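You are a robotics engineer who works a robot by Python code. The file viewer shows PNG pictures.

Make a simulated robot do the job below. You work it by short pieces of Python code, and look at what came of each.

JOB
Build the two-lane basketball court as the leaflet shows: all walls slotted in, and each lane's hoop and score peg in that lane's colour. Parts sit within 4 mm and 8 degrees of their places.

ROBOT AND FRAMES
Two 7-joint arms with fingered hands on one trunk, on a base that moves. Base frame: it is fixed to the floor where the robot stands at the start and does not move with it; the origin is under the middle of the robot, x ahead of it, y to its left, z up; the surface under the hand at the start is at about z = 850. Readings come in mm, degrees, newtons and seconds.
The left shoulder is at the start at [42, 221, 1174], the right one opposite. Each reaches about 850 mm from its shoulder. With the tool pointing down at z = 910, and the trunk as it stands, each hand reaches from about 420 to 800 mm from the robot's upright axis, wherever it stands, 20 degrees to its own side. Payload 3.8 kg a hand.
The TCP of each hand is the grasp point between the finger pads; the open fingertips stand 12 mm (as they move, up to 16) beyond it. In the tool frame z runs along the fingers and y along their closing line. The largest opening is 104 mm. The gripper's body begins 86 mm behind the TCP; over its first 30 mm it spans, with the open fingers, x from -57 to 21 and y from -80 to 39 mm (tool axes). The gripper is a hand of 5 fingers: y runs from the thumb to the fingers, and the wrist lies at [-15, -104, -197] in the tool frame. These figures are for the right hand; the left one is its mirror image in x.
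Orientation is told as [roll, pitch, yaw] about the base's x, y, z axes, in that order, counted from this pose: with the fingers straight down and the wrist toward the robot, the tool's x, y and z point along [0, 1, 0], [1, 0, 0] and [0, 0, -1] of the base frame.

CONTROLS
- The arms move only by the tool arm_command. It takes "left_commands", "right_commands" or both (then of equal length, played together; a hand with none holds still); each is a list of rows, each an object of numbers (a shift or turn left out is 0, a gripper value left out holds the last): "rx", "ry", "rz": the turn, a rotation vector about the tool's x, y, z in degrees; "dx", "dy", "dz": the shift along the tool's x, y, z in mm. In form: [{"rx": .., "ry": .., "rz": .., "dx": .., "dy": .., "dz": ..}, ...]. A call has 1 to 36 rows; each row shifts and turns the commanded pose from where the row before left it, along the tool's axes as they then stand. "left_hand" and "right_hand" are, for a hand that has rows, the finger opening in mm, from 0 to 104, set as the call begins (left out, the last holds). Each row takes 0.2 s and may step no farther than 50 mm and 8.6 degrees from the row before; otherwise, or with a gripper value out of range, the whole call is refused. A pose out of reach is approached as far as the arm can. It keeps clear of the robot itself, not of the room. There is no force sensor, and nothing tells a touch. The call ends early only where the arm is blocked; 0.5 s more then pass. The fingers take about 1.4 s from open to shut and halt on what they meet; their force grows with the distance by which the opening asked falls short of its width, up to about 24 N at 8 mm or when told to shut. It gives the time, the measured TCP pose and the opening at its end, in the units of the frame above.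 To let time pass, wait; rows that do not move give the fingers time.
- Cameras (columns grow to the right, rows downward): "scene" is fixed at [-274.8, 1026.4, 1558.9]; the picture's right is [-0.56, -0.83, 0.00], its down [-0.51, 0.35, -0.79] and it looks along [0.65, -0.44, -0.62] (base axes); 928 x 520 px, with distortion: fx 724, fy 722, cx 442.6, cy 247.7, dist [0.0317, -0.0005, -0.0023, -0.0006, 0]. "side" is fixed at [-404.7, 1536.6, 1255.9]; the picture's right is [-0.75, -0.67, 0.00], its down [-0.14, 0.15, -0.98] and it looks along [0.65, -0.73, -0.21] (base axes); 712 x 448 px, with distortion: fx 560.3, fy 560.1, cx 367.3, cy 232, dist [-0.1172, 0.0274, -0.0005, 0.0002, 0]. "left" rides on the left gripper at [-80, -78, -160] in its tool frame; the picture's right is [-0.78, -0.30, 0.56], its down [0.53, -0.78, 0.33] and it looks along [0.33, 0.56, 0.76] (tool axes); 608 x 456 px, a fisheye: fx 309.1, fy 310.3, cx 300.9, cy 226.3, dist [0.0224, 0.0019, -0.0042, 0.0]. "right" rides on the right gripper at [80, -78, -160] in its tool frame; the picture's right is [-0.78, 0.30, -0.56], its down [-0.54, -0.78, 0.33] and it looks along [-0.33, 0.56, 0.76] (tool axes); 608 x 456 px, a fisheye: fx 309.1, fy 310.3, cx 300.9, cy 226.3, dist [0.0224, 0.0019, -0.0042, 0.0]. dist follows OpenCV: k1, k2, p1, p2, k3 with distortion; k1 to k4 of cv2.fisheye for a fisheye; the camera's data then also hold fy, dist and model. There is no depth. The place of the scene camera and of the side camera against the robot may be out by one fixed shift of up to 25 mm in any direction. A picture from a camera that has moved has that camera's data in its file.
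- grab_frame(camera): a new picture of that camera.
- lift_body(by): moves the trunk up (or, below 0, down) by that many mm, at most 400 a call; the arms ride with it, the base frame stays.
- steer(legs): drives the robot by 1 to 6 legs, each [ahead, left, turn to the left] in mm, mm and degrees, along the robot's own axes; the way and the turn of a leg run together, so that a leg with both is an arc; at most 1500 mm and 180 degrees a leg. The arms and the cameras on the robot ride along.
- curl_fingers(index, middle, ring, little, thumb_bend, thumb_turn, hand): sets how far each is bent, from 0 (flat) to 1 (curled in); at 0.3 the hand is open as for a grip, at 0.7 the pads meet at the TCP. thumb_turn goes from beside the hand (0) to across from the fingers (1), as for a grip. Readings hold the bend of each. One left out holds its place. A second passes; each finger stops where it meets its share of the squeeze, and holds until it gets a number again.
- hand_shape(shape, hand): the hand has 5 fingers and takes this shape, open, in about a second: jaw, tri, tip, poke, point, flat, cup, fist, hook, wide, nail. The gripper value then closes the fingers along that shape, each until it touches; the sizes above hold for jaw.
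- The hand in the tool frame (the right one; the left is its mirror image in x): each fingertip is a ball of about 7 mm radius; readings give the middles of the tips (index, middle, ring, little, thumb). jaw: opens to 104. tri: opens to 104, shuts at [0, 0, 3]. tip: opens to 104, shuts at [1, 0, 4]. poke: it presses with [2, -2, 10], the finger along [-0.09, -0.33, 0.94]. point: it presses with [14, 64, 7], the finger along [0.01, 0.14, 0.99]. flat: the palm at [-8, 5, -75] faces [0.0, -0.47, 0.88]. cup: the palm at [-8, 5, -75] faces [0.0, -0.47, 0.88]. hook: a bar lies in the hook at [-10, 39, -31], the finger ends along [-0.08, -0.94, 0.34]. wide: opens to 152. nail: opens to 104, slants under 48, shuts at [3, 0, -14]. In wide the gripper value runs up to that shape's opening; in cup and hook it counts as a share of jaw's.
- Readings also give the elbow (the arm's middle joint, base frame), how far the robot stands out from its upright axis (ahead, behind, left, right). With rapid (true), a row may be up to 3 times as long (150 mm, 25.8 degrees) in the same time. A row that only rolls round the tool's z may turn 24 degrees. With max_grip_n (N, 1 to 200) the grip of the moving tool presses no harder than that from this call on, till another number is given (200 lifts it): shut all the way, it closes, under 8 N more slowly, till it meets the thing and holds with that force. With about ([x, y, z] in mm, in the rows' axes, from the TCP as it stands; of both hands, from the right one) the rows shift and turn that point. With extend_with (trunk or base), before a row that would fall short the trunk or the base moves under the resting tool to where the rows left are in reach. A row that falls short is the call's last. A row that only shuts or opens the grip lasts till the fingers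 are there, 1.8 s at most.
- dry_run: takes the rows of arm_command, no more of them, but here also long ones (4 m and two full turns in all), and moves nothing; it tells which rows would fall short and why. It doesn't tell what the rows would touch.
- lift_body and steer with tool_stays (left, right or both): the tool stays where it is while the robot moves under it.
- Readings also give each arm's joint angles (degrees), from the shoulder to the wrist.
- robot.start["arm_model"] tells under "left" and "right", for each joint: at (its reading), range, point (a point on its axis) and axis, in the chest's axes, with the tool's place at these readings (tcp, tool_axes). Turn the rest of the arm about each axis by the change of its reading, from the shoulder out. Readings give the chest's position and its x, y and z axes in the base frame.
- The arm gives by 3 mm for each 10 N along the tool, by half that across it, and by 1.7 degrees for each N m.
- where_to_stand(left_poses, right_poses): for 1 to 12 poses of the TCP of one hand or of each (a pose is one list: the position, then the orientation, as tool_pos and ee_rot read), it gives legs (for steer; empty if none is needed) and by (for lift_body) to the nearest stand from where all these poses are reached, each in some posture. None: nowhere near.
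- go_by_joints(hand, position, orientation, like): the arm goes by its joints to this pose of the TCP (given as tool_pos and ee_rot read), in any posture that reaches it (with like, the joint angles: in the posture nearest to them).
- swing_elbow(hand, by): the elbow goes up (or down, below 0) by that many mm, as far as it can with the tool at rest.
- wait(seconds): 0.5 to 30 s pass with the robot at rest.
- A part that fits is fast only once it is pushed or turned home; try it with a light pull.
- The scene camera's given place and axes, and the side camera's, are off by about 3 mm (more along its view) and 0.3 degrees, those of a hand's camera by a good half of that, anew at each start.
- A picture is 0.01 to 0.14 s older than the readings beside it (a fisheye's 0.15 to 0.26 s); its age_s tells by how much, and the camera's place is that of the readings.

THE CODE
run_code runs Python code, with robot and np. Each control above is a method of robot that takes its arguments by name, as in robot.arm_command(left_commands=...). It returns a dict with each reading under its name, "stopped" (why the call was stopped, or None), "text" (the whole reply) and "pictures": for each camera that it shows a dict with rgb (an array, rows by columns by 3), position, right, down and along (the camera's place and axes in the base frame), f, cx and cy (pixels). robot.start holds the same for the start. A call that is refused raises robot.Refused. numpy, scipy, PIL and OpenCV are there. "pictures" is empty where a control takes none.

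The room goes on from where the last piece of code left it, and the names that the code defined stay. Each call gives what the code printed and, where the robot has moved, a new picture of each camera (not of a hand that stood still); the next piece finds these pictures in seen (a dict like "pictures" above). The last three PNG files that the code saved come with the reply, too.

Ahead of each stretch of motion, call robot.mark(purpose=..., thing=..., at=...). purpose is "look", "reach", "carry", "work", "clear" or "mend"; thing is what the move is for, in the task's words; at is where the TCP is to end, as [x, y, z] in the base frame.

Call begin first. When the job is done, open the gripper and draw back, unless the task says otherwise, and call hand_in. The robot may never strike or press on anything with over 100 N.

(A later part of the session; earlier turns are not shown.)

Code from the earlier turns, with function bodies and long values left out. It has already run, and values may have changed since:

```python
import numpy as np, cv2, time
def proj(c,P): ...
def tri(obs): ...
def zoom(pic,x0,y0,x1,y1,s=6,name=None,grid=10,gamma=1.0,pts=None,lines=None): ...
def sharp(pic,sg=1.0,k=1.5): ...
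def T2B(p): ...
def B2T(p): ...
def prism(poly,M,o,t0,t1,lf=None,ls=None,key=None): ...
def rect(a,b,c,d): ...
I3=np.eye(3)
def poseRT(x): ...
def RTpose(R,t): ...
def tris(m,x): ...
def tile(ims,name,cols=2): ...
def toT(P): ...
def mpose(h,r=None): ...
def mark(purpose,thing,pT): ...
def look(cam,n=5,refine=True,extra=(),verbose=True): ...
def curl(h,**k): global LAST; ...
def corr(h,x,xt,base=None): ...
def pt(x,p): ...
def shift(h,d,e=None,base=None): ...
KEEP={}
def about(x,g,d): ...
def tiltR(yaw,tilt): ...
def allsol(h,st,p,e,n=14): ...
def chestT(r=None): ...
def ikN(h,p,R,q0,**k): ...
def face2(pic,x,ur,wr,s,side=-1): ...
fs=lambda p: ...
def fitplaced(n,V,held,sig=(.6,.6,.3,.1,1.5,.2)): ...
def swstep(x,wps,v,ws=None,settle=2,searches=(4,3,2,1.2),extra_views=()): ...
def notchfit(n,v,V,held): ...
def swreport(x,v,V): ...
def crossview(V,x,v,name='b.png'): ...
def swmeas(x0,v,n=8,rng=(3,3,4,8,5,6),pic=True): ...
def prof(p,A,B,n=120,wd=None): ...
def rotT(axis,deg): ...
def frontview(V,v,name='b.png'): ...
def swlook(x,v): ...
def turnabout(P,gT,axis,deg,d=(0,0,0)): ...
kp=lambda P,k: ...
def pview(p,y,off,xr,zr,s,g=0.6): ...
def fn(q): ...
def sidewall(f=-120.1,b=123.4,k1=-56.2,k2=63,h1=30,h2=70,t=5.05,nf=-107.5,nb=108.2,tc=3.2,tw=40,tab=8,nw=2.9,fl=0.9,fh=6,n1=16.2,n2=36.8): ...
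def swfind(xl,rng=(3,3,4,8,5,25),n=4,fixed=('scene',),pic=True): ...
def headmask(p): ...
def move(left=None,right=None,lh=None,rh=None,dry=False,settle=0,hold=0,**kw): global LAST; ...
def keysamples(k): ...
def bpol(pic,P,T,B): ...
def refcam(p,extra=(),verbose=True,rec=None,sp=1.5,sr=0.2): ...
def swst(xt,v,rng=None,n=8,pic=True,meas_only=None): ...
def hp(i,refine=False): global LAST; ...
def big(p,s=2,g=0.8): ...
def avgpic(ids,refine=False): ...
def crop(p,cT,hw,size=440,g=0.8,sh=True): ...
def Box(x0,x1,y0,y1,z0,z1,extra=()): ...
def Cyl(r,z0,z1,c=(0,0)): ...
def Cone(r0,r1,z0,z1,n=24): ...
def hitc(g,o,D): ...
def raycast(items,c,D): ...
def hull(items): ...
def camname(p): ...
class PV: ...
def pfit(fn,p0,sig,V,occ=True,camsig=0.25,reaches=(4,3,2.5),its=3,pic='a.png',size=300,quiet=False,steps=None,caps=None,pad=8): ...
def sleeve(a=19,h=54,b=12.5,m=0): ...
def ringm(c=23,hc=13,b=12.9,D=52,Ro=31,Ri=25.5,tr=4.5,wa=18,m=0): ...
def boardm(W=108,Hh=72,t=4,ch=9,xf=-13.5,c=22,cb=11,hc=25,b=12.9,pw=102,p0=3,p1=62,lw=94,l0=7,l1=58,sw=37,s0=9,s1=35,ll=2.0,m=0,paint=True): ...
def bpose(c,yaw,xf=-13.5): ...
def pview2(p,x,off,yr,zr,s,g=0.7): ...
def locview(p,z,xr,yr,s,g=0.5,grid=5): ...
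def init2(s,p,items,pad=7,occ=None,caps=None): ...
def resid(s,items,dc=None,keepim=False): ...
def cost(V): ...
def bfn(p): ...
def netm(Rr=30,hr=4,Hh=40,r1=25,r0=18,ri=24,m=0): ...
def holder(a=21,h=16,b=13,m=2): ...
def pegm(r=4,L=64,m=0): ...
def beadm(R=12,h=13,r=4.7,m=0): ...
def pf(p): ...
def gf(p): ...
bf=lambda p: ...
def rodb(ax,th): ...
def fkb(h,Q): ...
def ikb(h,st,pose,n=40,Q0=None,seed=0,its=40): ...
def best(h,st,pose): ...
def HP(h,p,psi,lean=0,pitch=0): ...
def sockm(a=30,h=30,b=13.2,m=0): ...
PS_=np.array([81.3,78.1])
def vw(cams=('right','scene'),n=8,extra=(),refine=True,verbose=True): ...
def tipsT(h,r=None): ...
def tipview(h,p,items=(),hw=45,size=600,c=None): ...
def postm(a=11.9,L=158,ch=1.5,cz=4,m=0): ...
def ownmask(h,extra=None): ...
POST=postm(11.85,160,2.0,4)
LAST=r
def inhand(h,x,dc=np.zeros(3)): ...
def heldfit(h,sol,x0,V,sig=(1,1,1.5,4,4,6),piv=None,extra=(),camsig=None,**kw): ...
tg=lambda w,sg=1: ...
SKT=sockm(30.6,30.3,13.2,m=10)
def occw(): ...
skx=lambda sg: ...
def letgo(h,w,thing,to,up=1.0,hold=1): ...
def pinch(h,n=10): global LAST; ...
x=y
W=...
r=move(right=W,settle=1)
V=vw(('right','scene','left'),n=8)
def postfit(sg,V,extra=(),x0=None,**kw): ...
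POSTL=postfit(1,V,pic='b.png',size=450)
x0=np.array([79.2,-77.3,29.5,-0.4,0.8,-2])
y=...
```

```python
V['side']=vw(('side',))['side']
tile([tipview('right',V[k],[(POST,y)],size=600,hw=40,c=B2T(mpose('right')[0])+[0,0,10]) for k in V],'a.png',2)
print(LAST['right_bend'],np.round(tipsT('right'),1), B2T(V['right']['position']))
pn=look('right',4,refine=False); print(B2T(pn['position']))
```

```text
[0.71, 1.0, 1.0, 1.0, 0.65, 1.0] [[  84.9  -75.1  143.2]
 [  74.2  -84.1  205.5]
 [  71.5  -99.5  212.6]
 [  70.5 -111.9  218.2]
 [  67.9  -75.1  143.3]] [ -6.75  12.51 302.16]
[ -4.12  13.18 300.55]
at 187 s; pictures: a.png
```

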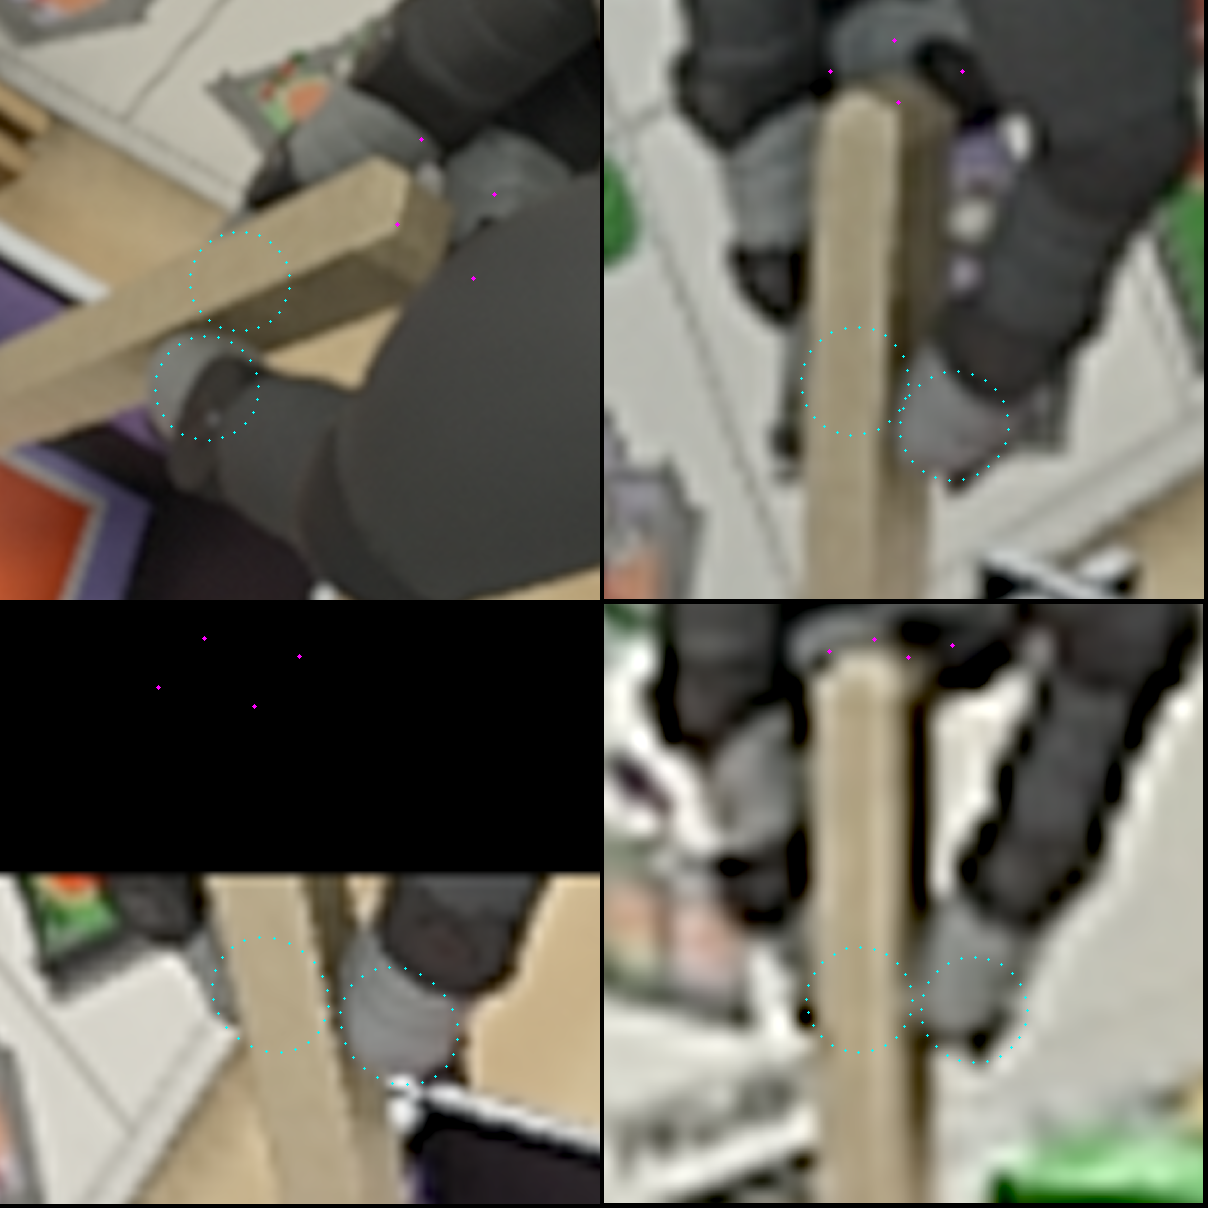

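```python
x=np.array([77.4,-75.1,30.8,-1.5,0.55,-2.0])
P=corr('right',x,[81.0,-77.9,34.5,0,0,-1])
mark('mend','second post',toT(P)[0])
r=move(right=[(shift('right',[0,0,3.2]),2),(P,2)],settle=3,max_grip_n=5); print(LAST['right_fingertips'],LAST['right_bend'])
V=vw(('right','scene','left'),n=8)
x0=np.array([81,-77.9,34.5,0,0,-1])
y=heldfit('right',POST,x0,V,sig=(2,2,2,3,3,6),reaches=(6,4,3,2.5),its=4,pad=12,size=450,extra=[(SKT,skx(-1))],occ=occw())
print('top',np.round(pt(y,[0,0,160]),2),[ (k,V[k].get('age_s'),V[k]['t']) for k in V])
for k in V:
    yy=heldfit('right',POST,y,{k:V[k]},sig=(2,2,0,2,2,8),reaches=(3,2.5),its=4,pad=12,extra=[(SKT,skx(-1))],occ=occw(),piv=y[:3],pic=None)
```

```text
9 rows t 188.9 stopped None chest [-67.5, 359.1, 1180.5] base [-65.7, 360.7, 10.0]
  right T [ 82.  -80.9 149.3] [-0.8 -3.6  0. ] off cmd [ 0.4  1.9 -0.5] [-0.3  0.  -0.3] open 7.4 q [92, 42, -79, 116, 51, -86, 71]
  elbows [[-158.0, -397.0, 292.0]]
[[0.6, 6.6, 4.6], [-8.9, -2.3, -57.2], [-25.7, -3.8, -65.3], [-36.7, -4.6, -70.2], [1.3, -10.4, 1.8]] [0.7, 1.0, 1.0, 1.0, 0.66, 1.0]
right cam refit [-2.03  0.37  0.52  0.   -0.15  0.11  0.21] 362 of 528 med px 0.09
scene cam refit [-1.4  -0.05 -0.14 -0.01 -0.   -0.02  0.23] 231 of 234 med px 0.06
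left cam refit [-2.06  0.91 -0.18 -0.07  0.06  0.04  0.12] 313 of 371 med px 0.06
 held [77.57, -81.63, 33.98, -1.85, 2.1, 5.73] d [0.6, 0.41, -0.6, -1.81, 2.13, 6.73] sd [0.22, 0.26, 0.32, 0.1, 0.07, 0.71] {'right': (4657, 14.8), 'scene': (1884, 8.8), 'left': (1971, 8.8)} {'right': [0.4, -0.3, 0.1], 'left': [0.1, -0.4, 0.2]}
top [ 82.89 -75.9  193.79] [('right', 0.179, None), ('scene', 0.064, None), ('left', 0.238, None)]
 held [77.33, -81.61, 33.98, -2.53, 1.4, 6.14] d [-0.24, 0.02, 0.0, -0.61, -0.77, 0.43] sd [0.26, 0.2, 0.0, 0.1, 0.14, 1.06] {'right': (4641, 15.6)} {}
 held [77.22, -81.13, 33.98, -1.71, 2.25, 2.44] d [-0.35, 0.5, 0.0, 0.13, 0.16, -3.3] sd [0.32, 0.37, 0.0, 0.06, 0.09, 1.84] {'scene': (1895, 8.7)} {}
 held [77.65, -80.58, 33.98, -1.51, 1.82, 0.66] d [0.08, 1.05, 0.0, 0.37, -0.25, -5.08] sd [0.26, 0.41, 0.0, 0.25, 0.22, 1.68] {'left': (1982, 9.1)} {}
at 189 s; pictures: scene, right, side, a.png
```

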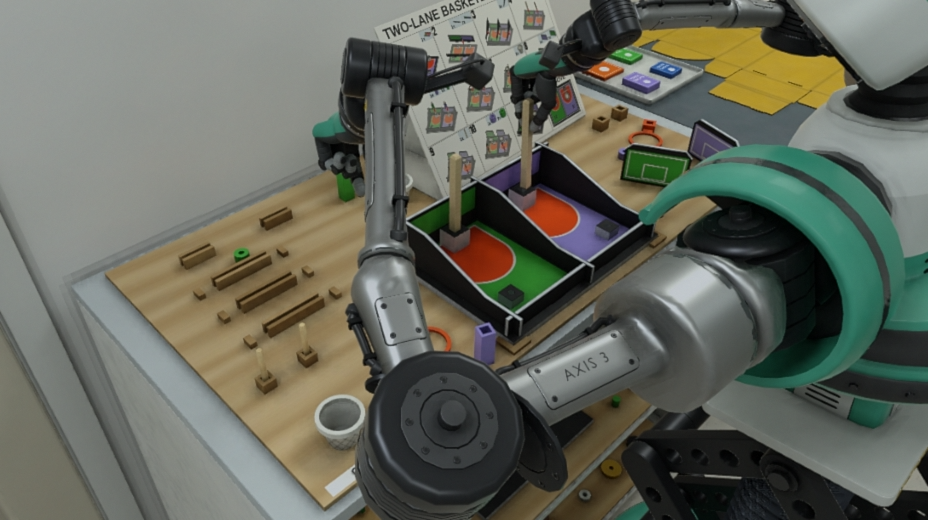

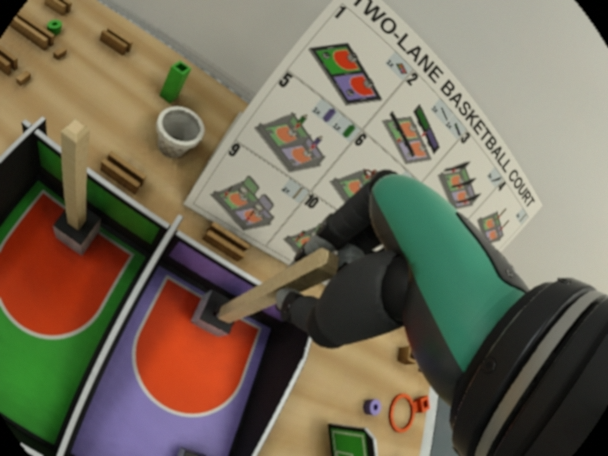

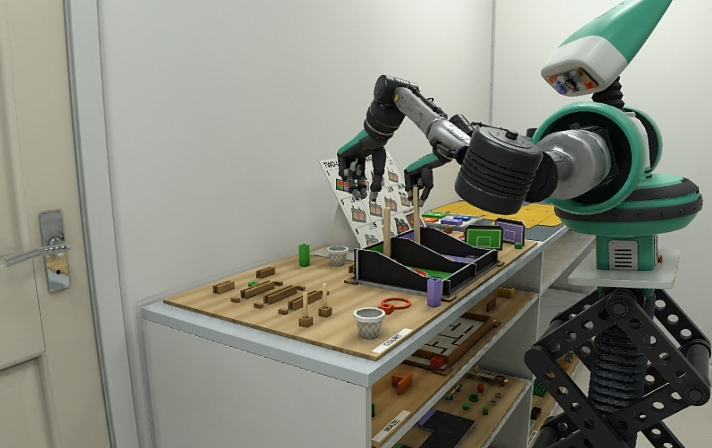

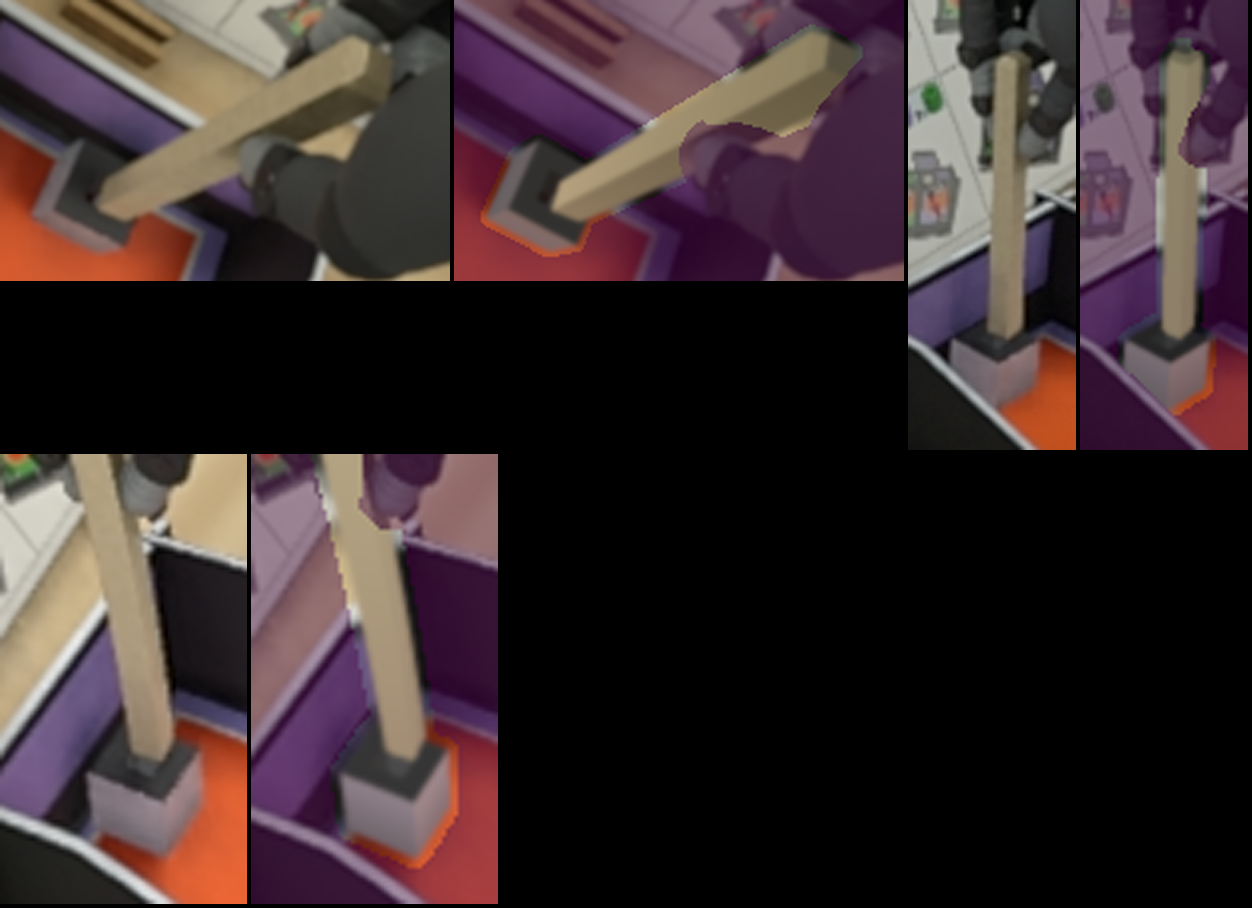

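```python
r=curl('right',index=0.672,thumb_bend=0.66)
V=vw(('right','scene','left'),n=8,verbose=False)
y=heldfit('right',POST,y,V,sig=(2,2,2,3,3,6),reaches=(6,4,3,2.5),its=4,pad=12,size=450,extra=[(SKT,skx(-1))],occ=occw())
print('top',np.round(pt(y,[0,0,160]),2))
for k in V:
    yy=heldfit('right',POST,y,{k:V[k]},sig=(2,2,0,2,2,8),reaches=(3,2.5),its=4,pad=12,extra=[(SKT,skx(-1))],occ=occw(),piv=y[:3],pic=None)
tile([tipview('right',V[k],[(POST,y)],size=500,hw=40,c=B2T(mpose('right')[0])+[0,0,10]) for k in V],'b.png',3)
```

```text
curl 190.1 9.0 [[0.6, 10.5, 3.7], [-8.9, -2.3, -57.2], [-25.7, -3.8, -65.3], [-35.6, -5.4, -70.1], [1.1, -12.5, 3.1]] [0.67, 1.0, 1.0, 1.0, 0.66, 1.0]
 held [80.25, -80.51, 35.36, 0.06, 0.29, 5.52] d [-0.46, -2.93, 1.41, 2.08, -1.61, -0.28] sd [0.57, 0.61, 0.91, 0.31, 0.3, 2.6] {'right': (4359, 25.2), 'scene': (1877, 22.3), 'left': (1947, 24.9)} {}
top [ 81.08 -80.58 195.35]
 held [81.87, -79.72, 35.36, 1.69, -0.56, 12.17] d [1.62, 0.79, 0.0, 1.71, -0.69, 6.64] sd [0.84, 0.53, 0.0, 0.22, 0.35, 4.45] {'right': (4039, 23.6)} {}
 held [79.12, -79.46, 35.36, 0.11, -0.98, 14.34] d [-1.14, 1.05, 0.0, 0.18, -1.26, 8.82] sd [1.02, 1.15, 0.0, 0.55, 0.47, 5.19] {'scene': (1790, 20.3)} {}
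 held [81.43, -81.11, 35.36, 0.91, -0.45, 4.82] d [1.17, -0.6, 0.0, 0.92, -0.65, -0.71] sd [0.87, 1.45, 0.0, 1.01, 0.7, 3.89] {'left': (1806, 23.8)} {}
at 191 s; pictures: scene, side, a.png, b.png
```

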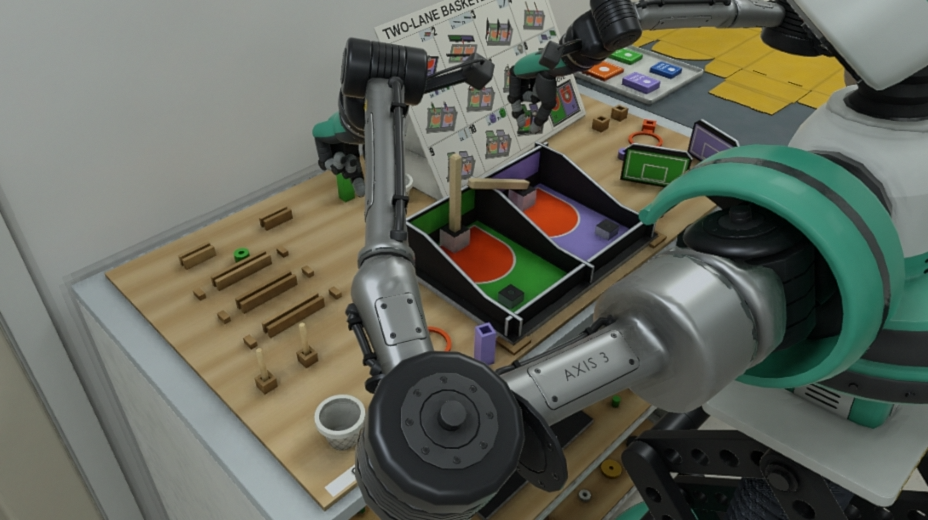

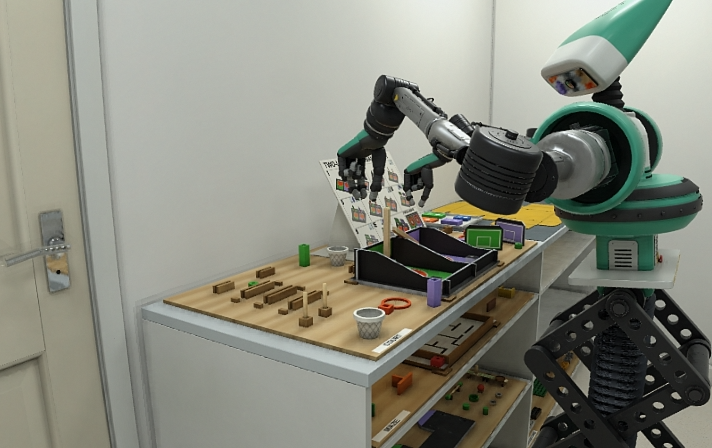

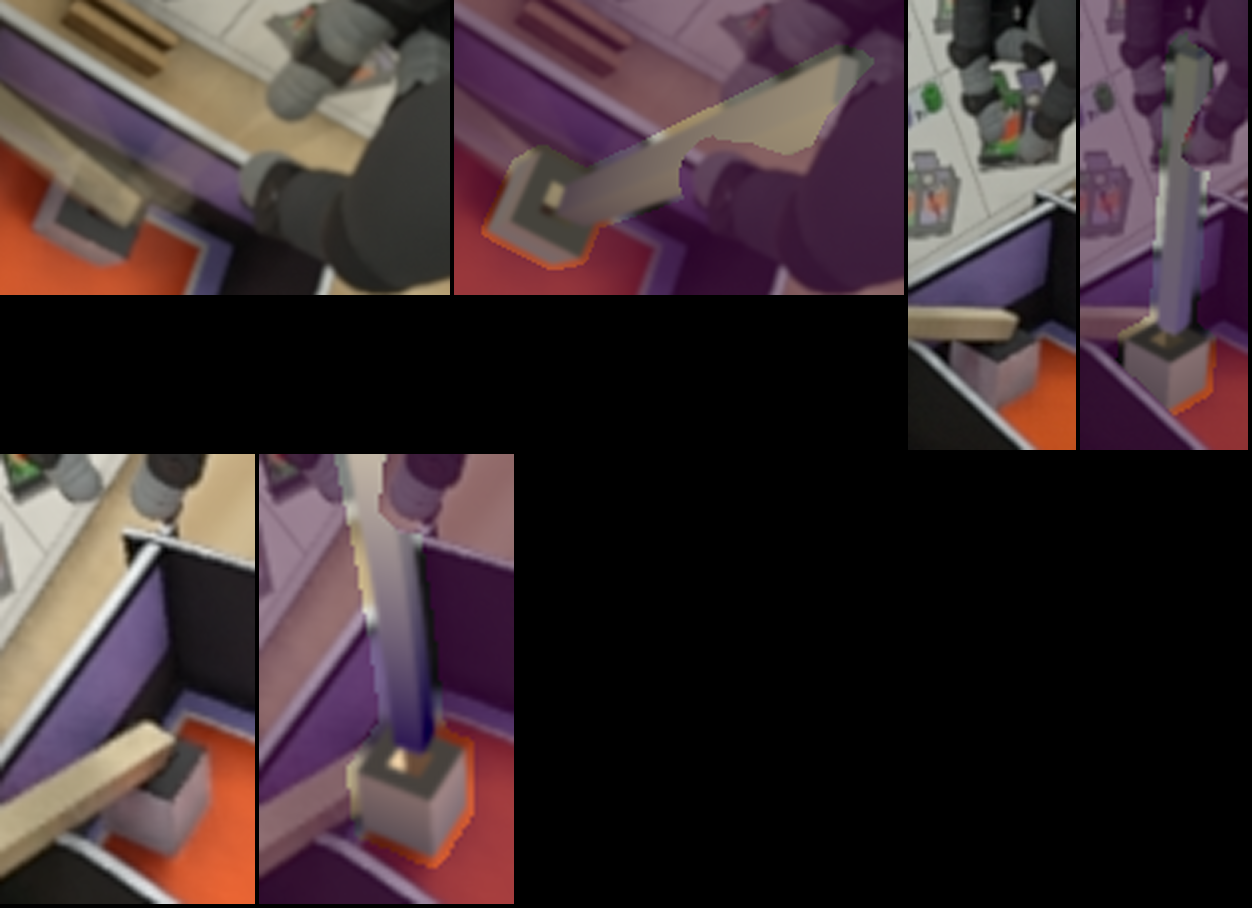

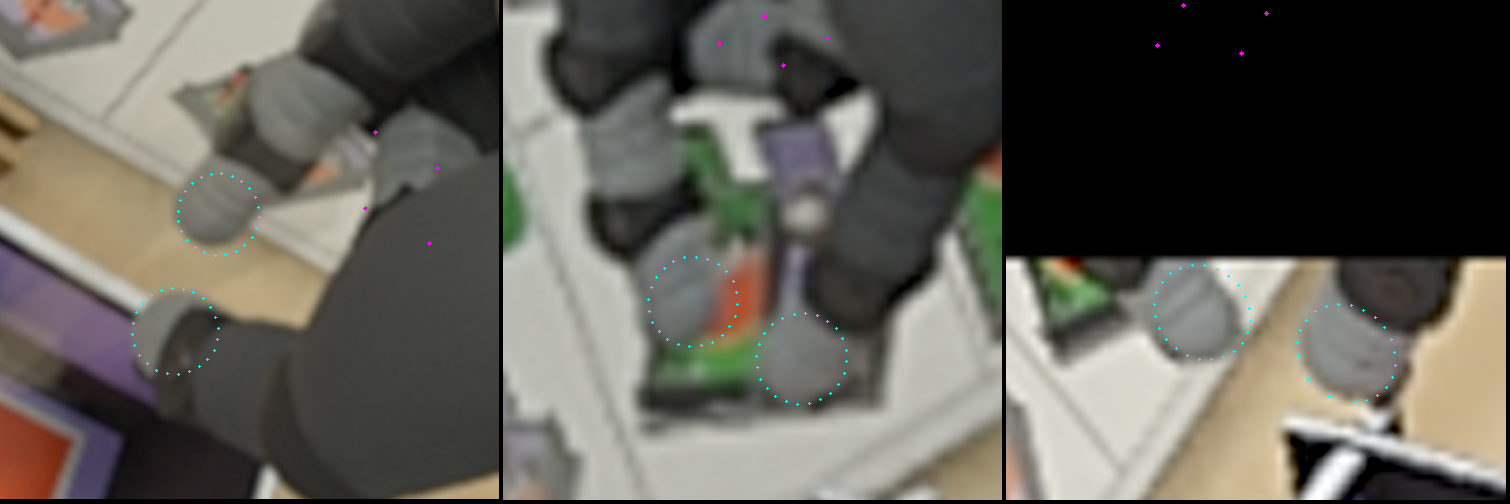

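```python
V=vw(('right','scene','left','side'),n=8)
tile([big(V['right'],1.5),big(V['left'],1.5),crop(V['scene'],[75,0,70],130,size=700),crop(V['side'],[75,0,70],130,size=700)],'a.png',2)
print([(k,V[k]['sd']) for k in V])
```

```text
right cam refit [-1.7   0.39  0.62 -0.02 -0.09  0.09  0.22] 349 of 528 med px 0.09
scene cam refit [-1.38 -0.07 -0.15 -0.   -0.   -0.02  0.23] 231 of 234 med px 0.06
left cam refit [-2.11  0.75 -0.19 -0.07  0.05  0.05  0.12] 323 of 371 med px 0.06
[('right', 4.943510055541992), ('scene', 0.3995434045791626), ('left', 4.361699104309082), ('side', 0.409551203250885)]
at 191 s; pictures: a.png
```

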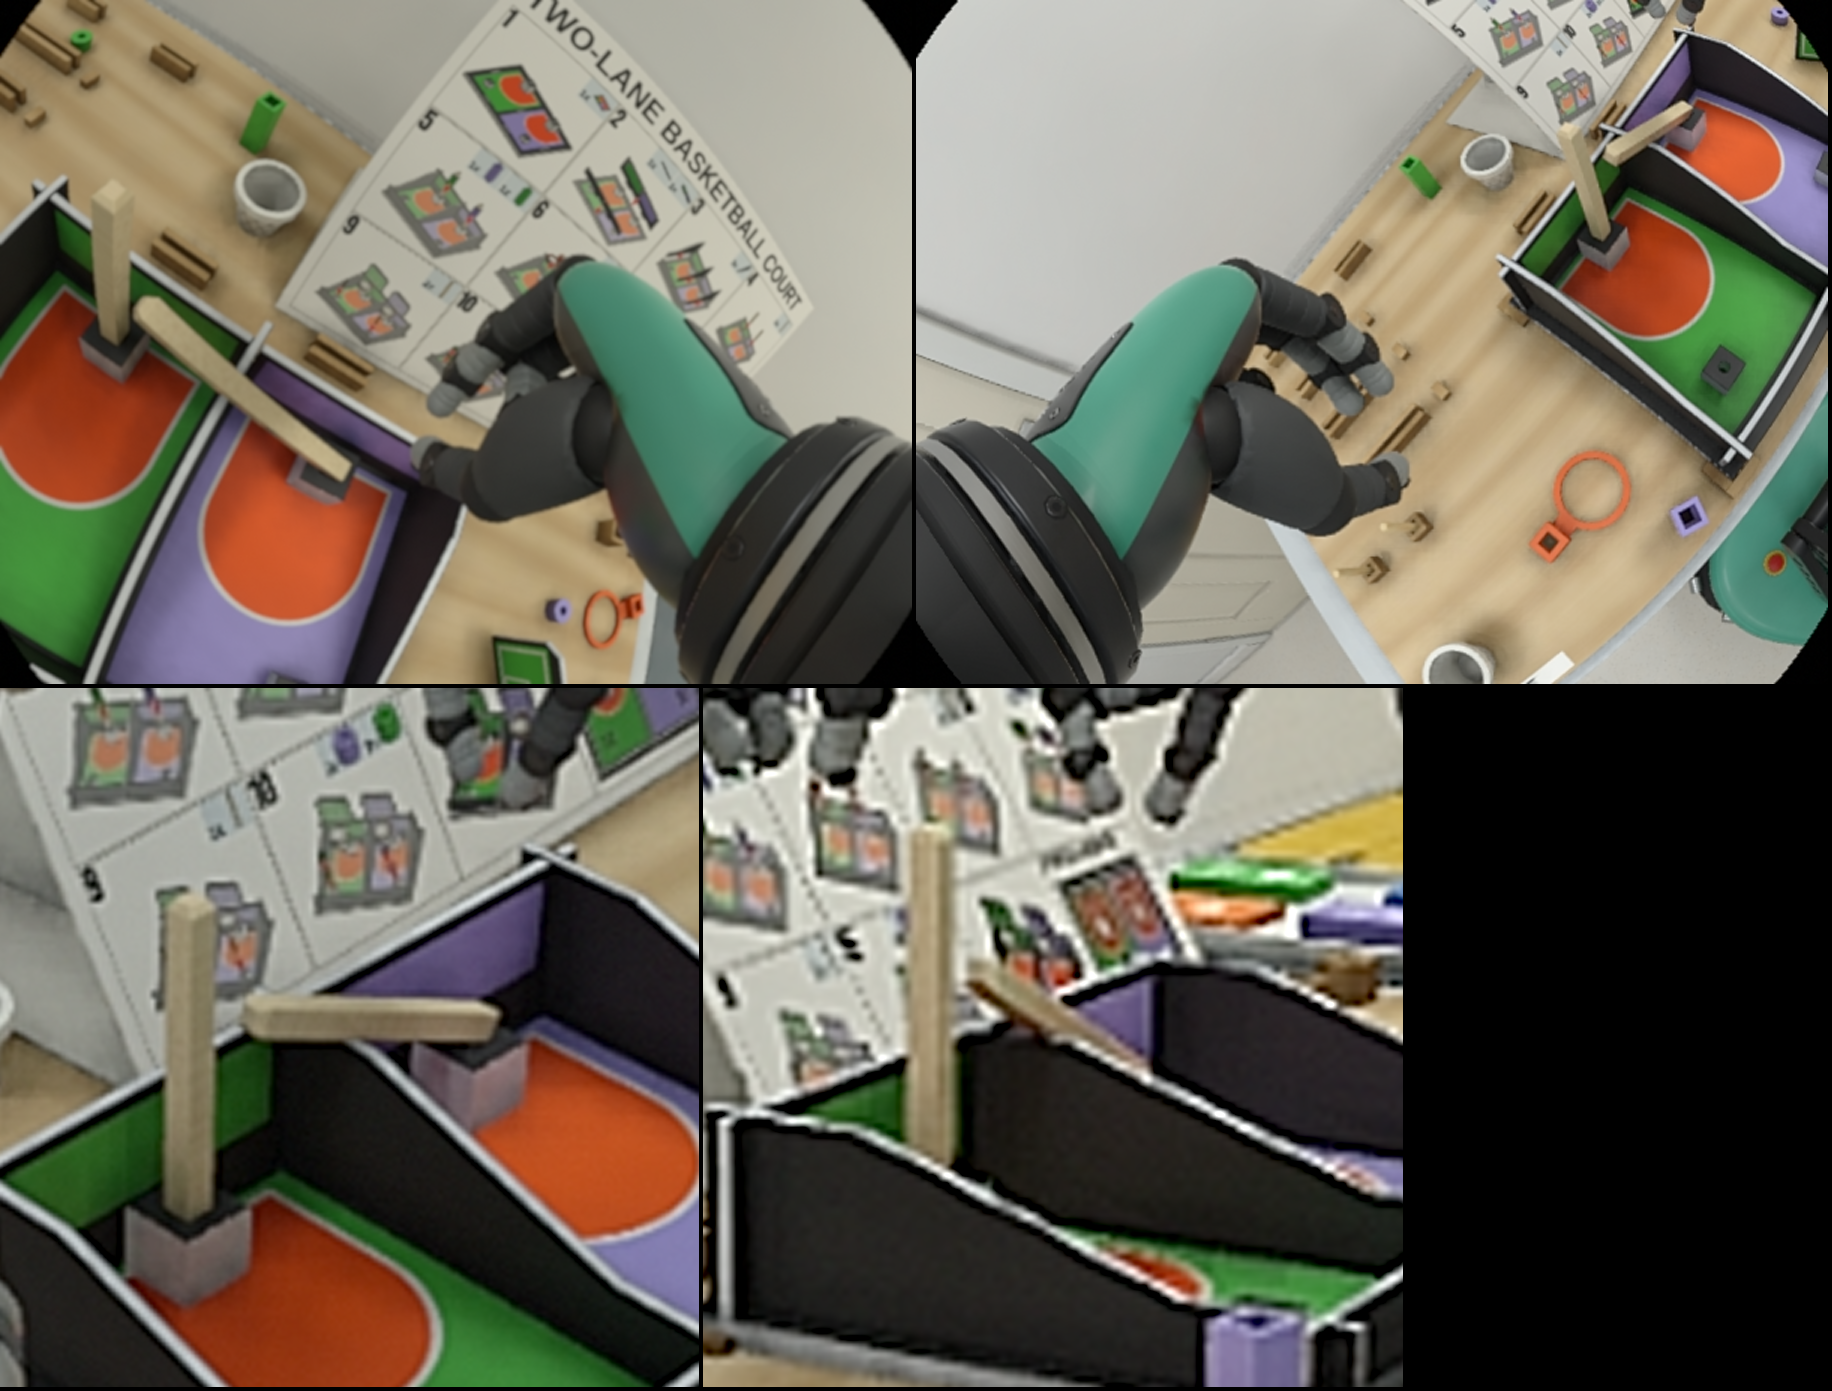

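```python
pr,pl,psn=V['right'],V['left'],V['scene']
a,_=tri([(pr,np.array([344,472])/1.5),(pl,np.array([1688-916,106])/1.5)]); b,_=tri([(pr,np.array([146,308])/1.5),(pl,np.array([1611-916,157])/1.5)])
a,b=B2T(a),B2T(b); print(a,b,np.linalg.norm(b-a))
d=(b-a)/np.linalg.norm(b-a); ex=np.cross(d,[0,0,1.]); ex/=np.linalg.norm(ex); ex*=np.sign(ex[0]); R0=np.stack([ex,np.cross(d,ex),d],1); c=(a+b)/2
x0=RTpose(R0,c-80*d)
xs=heldfit('right',POST,x0,V,sig=(4,4,4,3,8,3),reaches=(7,5,3,2.5),its=4,pad=12,size=450,extra=[(SKT,skx(-1))],occ=np.concatenate([occw(),tris(prism(rect(-6,6,-6,6),I3,[0,0,0],0,160),POSTL)]),piv=c,camsig={'right':.3,'left':.3,'scene':.3,'side':1.5})
R_,t_=poseRT(xs); print(R_.round(3),[np.round(pt(xs,[0,0,s]),1).tolist() for s in (0,80,125,160)])
POSTL=postfit(1,{k:V[k] for k in('right','left','scene')},pic=None)
```

```text
[ 80.04 -86.03  35.26] [ 73.9   51.99 105.22] 154.85994061346793
 held [81.82, -86.08, 33.09, -61.71, -9.27, -1.84] d [1.01, 1.54, 0.27, 1.85, -9.19, -4.42] sd [0.18, 0.18, 0.23, 0.12, 0.26, 0.14] {'right': (5319, 13.6), 'scene': (1443, 12.8), 'left': (1859, 13.5), 'side': (253, 20.2)} {'left': [0.5, 0.0, 0.1]}
[[ 0.99  0.16 -0.05]
 [-0.03  0.47  0.88]
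 [ 0.16 -0.87  0.47]] [[81.8, -86.1, 33.1], [78.0, -15.5, 70.5], [75.8, 24.2, 91.6], [74.1, 55.1, 107.9]]
 post [80.76, 78.46, 0.1, 0.31, 0.06, 0.46] top [80.93, 77.61, 160.09] sd [0.13, 0.11, 0.24, 0.04, 0.06, 0.79] {'right': [0.3, -0.4, 0.1]}
at 191 s; pictures: a.png
```

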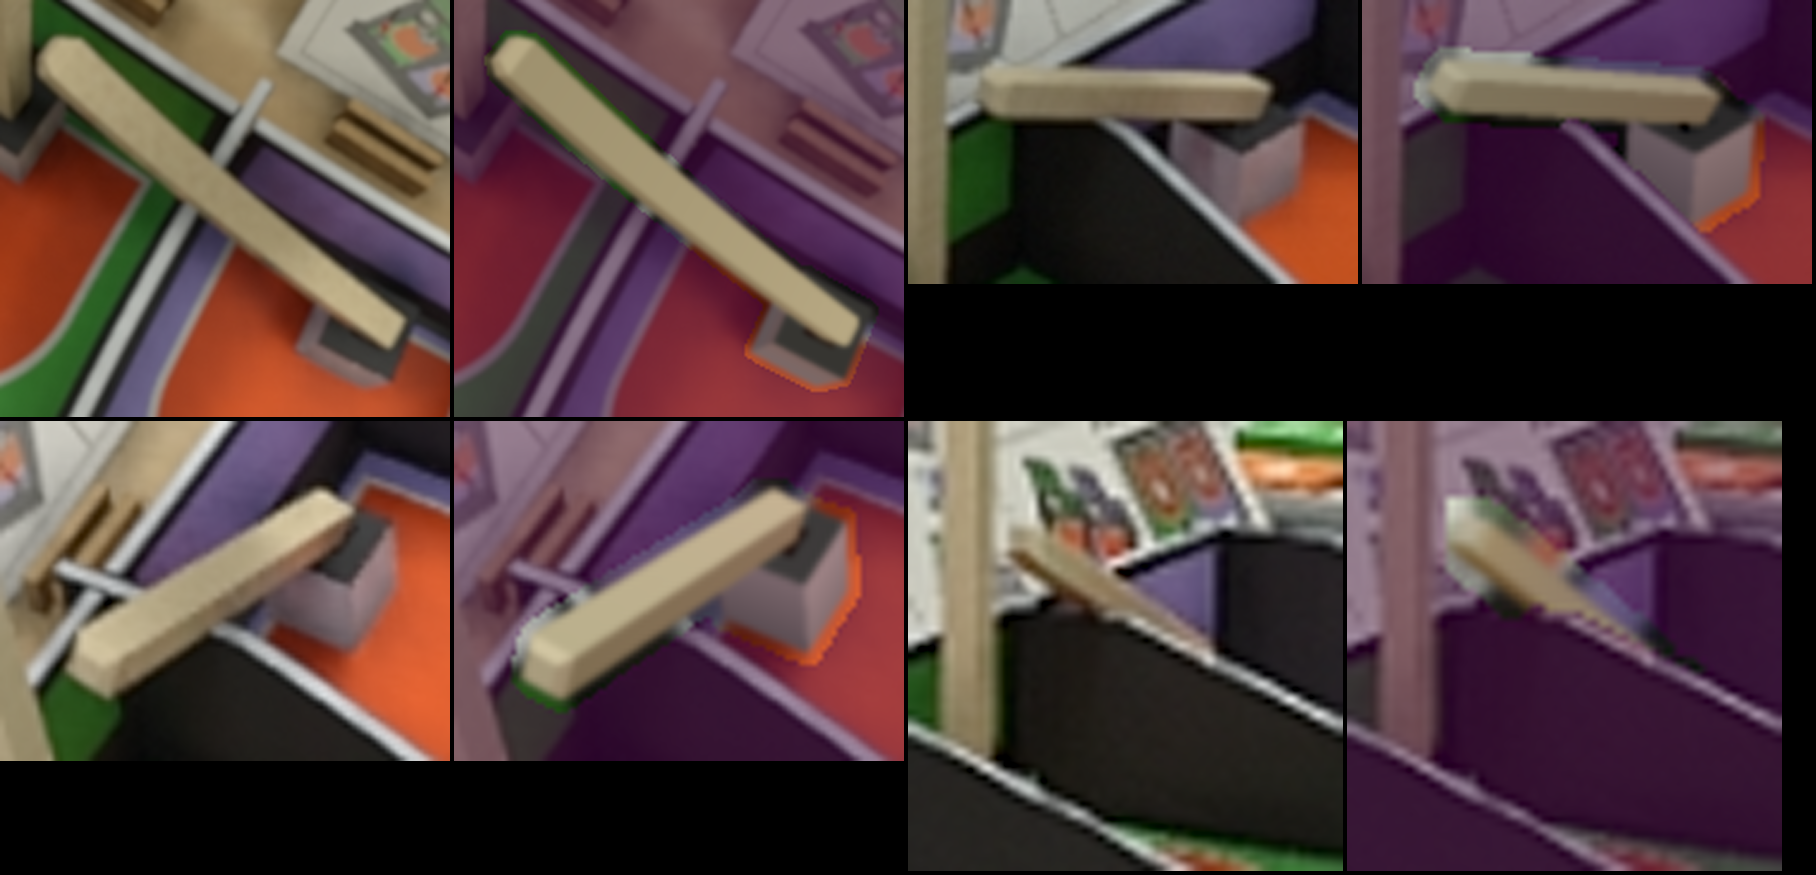

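```python
def postm2(a,L,ch0,cz0,ch1,cz1,m=0):
    ex=[((sx*cz,sy*cz,sz*ch),np.array([sx*(a/2-ch),sy*(a/2-ch),L if sz>0 else 0])) for sx,sy in((1,0),(-1,0),(0,1),(0,-1)) for sz,ch,cz in((1,ch1,cz1),(-1,ch0,cz0))]
    return [(Box(-a/2,a/2,-a/2,a/2,0,L,ex),None,m,m)]
R_,t_=poseRT(xs); d=R_[:,2]; ex=np.array([1,0,0.])-d*d[0]; ex=np.cross(np.cross(d,[1,0,0]),d); ex/=np.linalg.norm(ex); x0=RTpose(np.stack([ex,np.cross(d,ex),d],1),t_); c=pt(x0,[0,0,80])
OC=np.concatenate([occw(),tris(prism(rect(-6,6,-6,6),I3,[0,0,0],0,160),POSTL)])
V3={k:V[k] for k in('right','left','scene')}
q=pfit(lambda p:[(postm2(*p[6:]),about(x0,c,p[:6]))],[0,0,0,0,0,0,11.8,160,1.5,6,1.5,4],[2,2,2,2,3,2,.5,1.5,1,3,1,3],V3,occ=OC,size=600,reaches=(3,2.5,2.5),its=4,pad=8)
xs=about(x0,c,q[:6]); R_,t_=poseRT(xs); print(R_.round(3),[np.round(pt(xs,[0,0,s]),1).tolist() for s in (0,80,125,160)])
```

```text
pfit [-0.03, 2.78, 0.65, -0.14, -5.52, -3.14, 11.75, 158.4, 0.03, 5.99, 2.55, 10.13] 
   sd [0.22, 0.26, 0.27, 0.18, 0.35, 0.18, 0.09, 0.37, 0.24, 3.0, 0.23, 0.59] {'right': (4303, 14.8), 'left': (1292, 17.9), 'scene': (923, 11.9)} {}
[[ 0.99  0.11 -0.04]
 [-0.01  0.46  0.89]
 [ 0.12 -0.88  0.46]] [[81.5, -83.7, 34.5], [77.9, -12.7, 71.2], [76.0, 27.2, 91.8], [74.4, 58.3, 107.9]]
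at 191 s; pictures: none, as the robot has not moved
```

```python
def wire(p,c,hw,items,size=800,g=0.7):
    q=proj(p,T2B(np.array(c,float))); r=hw/np.linalg.norm(T2B(np.array(c,float))-p['position'])*p['f']; s=size/(2*r)
    im=zoom(sharp(p,1.0,0.5),q[0]-r,q[1]-r,q[0]+r,q[1]+r,s,grid=0,gamma=g)
    for sol,x in items:
        for gm,hole,_,_ in sol:
            P=gm[3]
            if len(P)==8:
                E=[(i,j) for i in range(8) for j in range(i) if bin(i^j).count('1')==1]
                Q=np.concatenate([np.linspace(P[i],P[j],max(3,int(np.linalg.norm(P[i]-P[j])/2.5))) for i,j in E])
            else: Q=P
            for u_ in (proj(p,T2B(pt(x,Q)))-(q-r))*s: cv2.circle(im,(int(round(u_[0])),int(round(u_[1]))),1,(255,0,255),-1)
    return im
tile([wire(V[k],c,90,[(POST,x0)],900) for k in('right','left','scene','side')],'a.png',2)
```

```text
at 191 s; pictures: a.png
```

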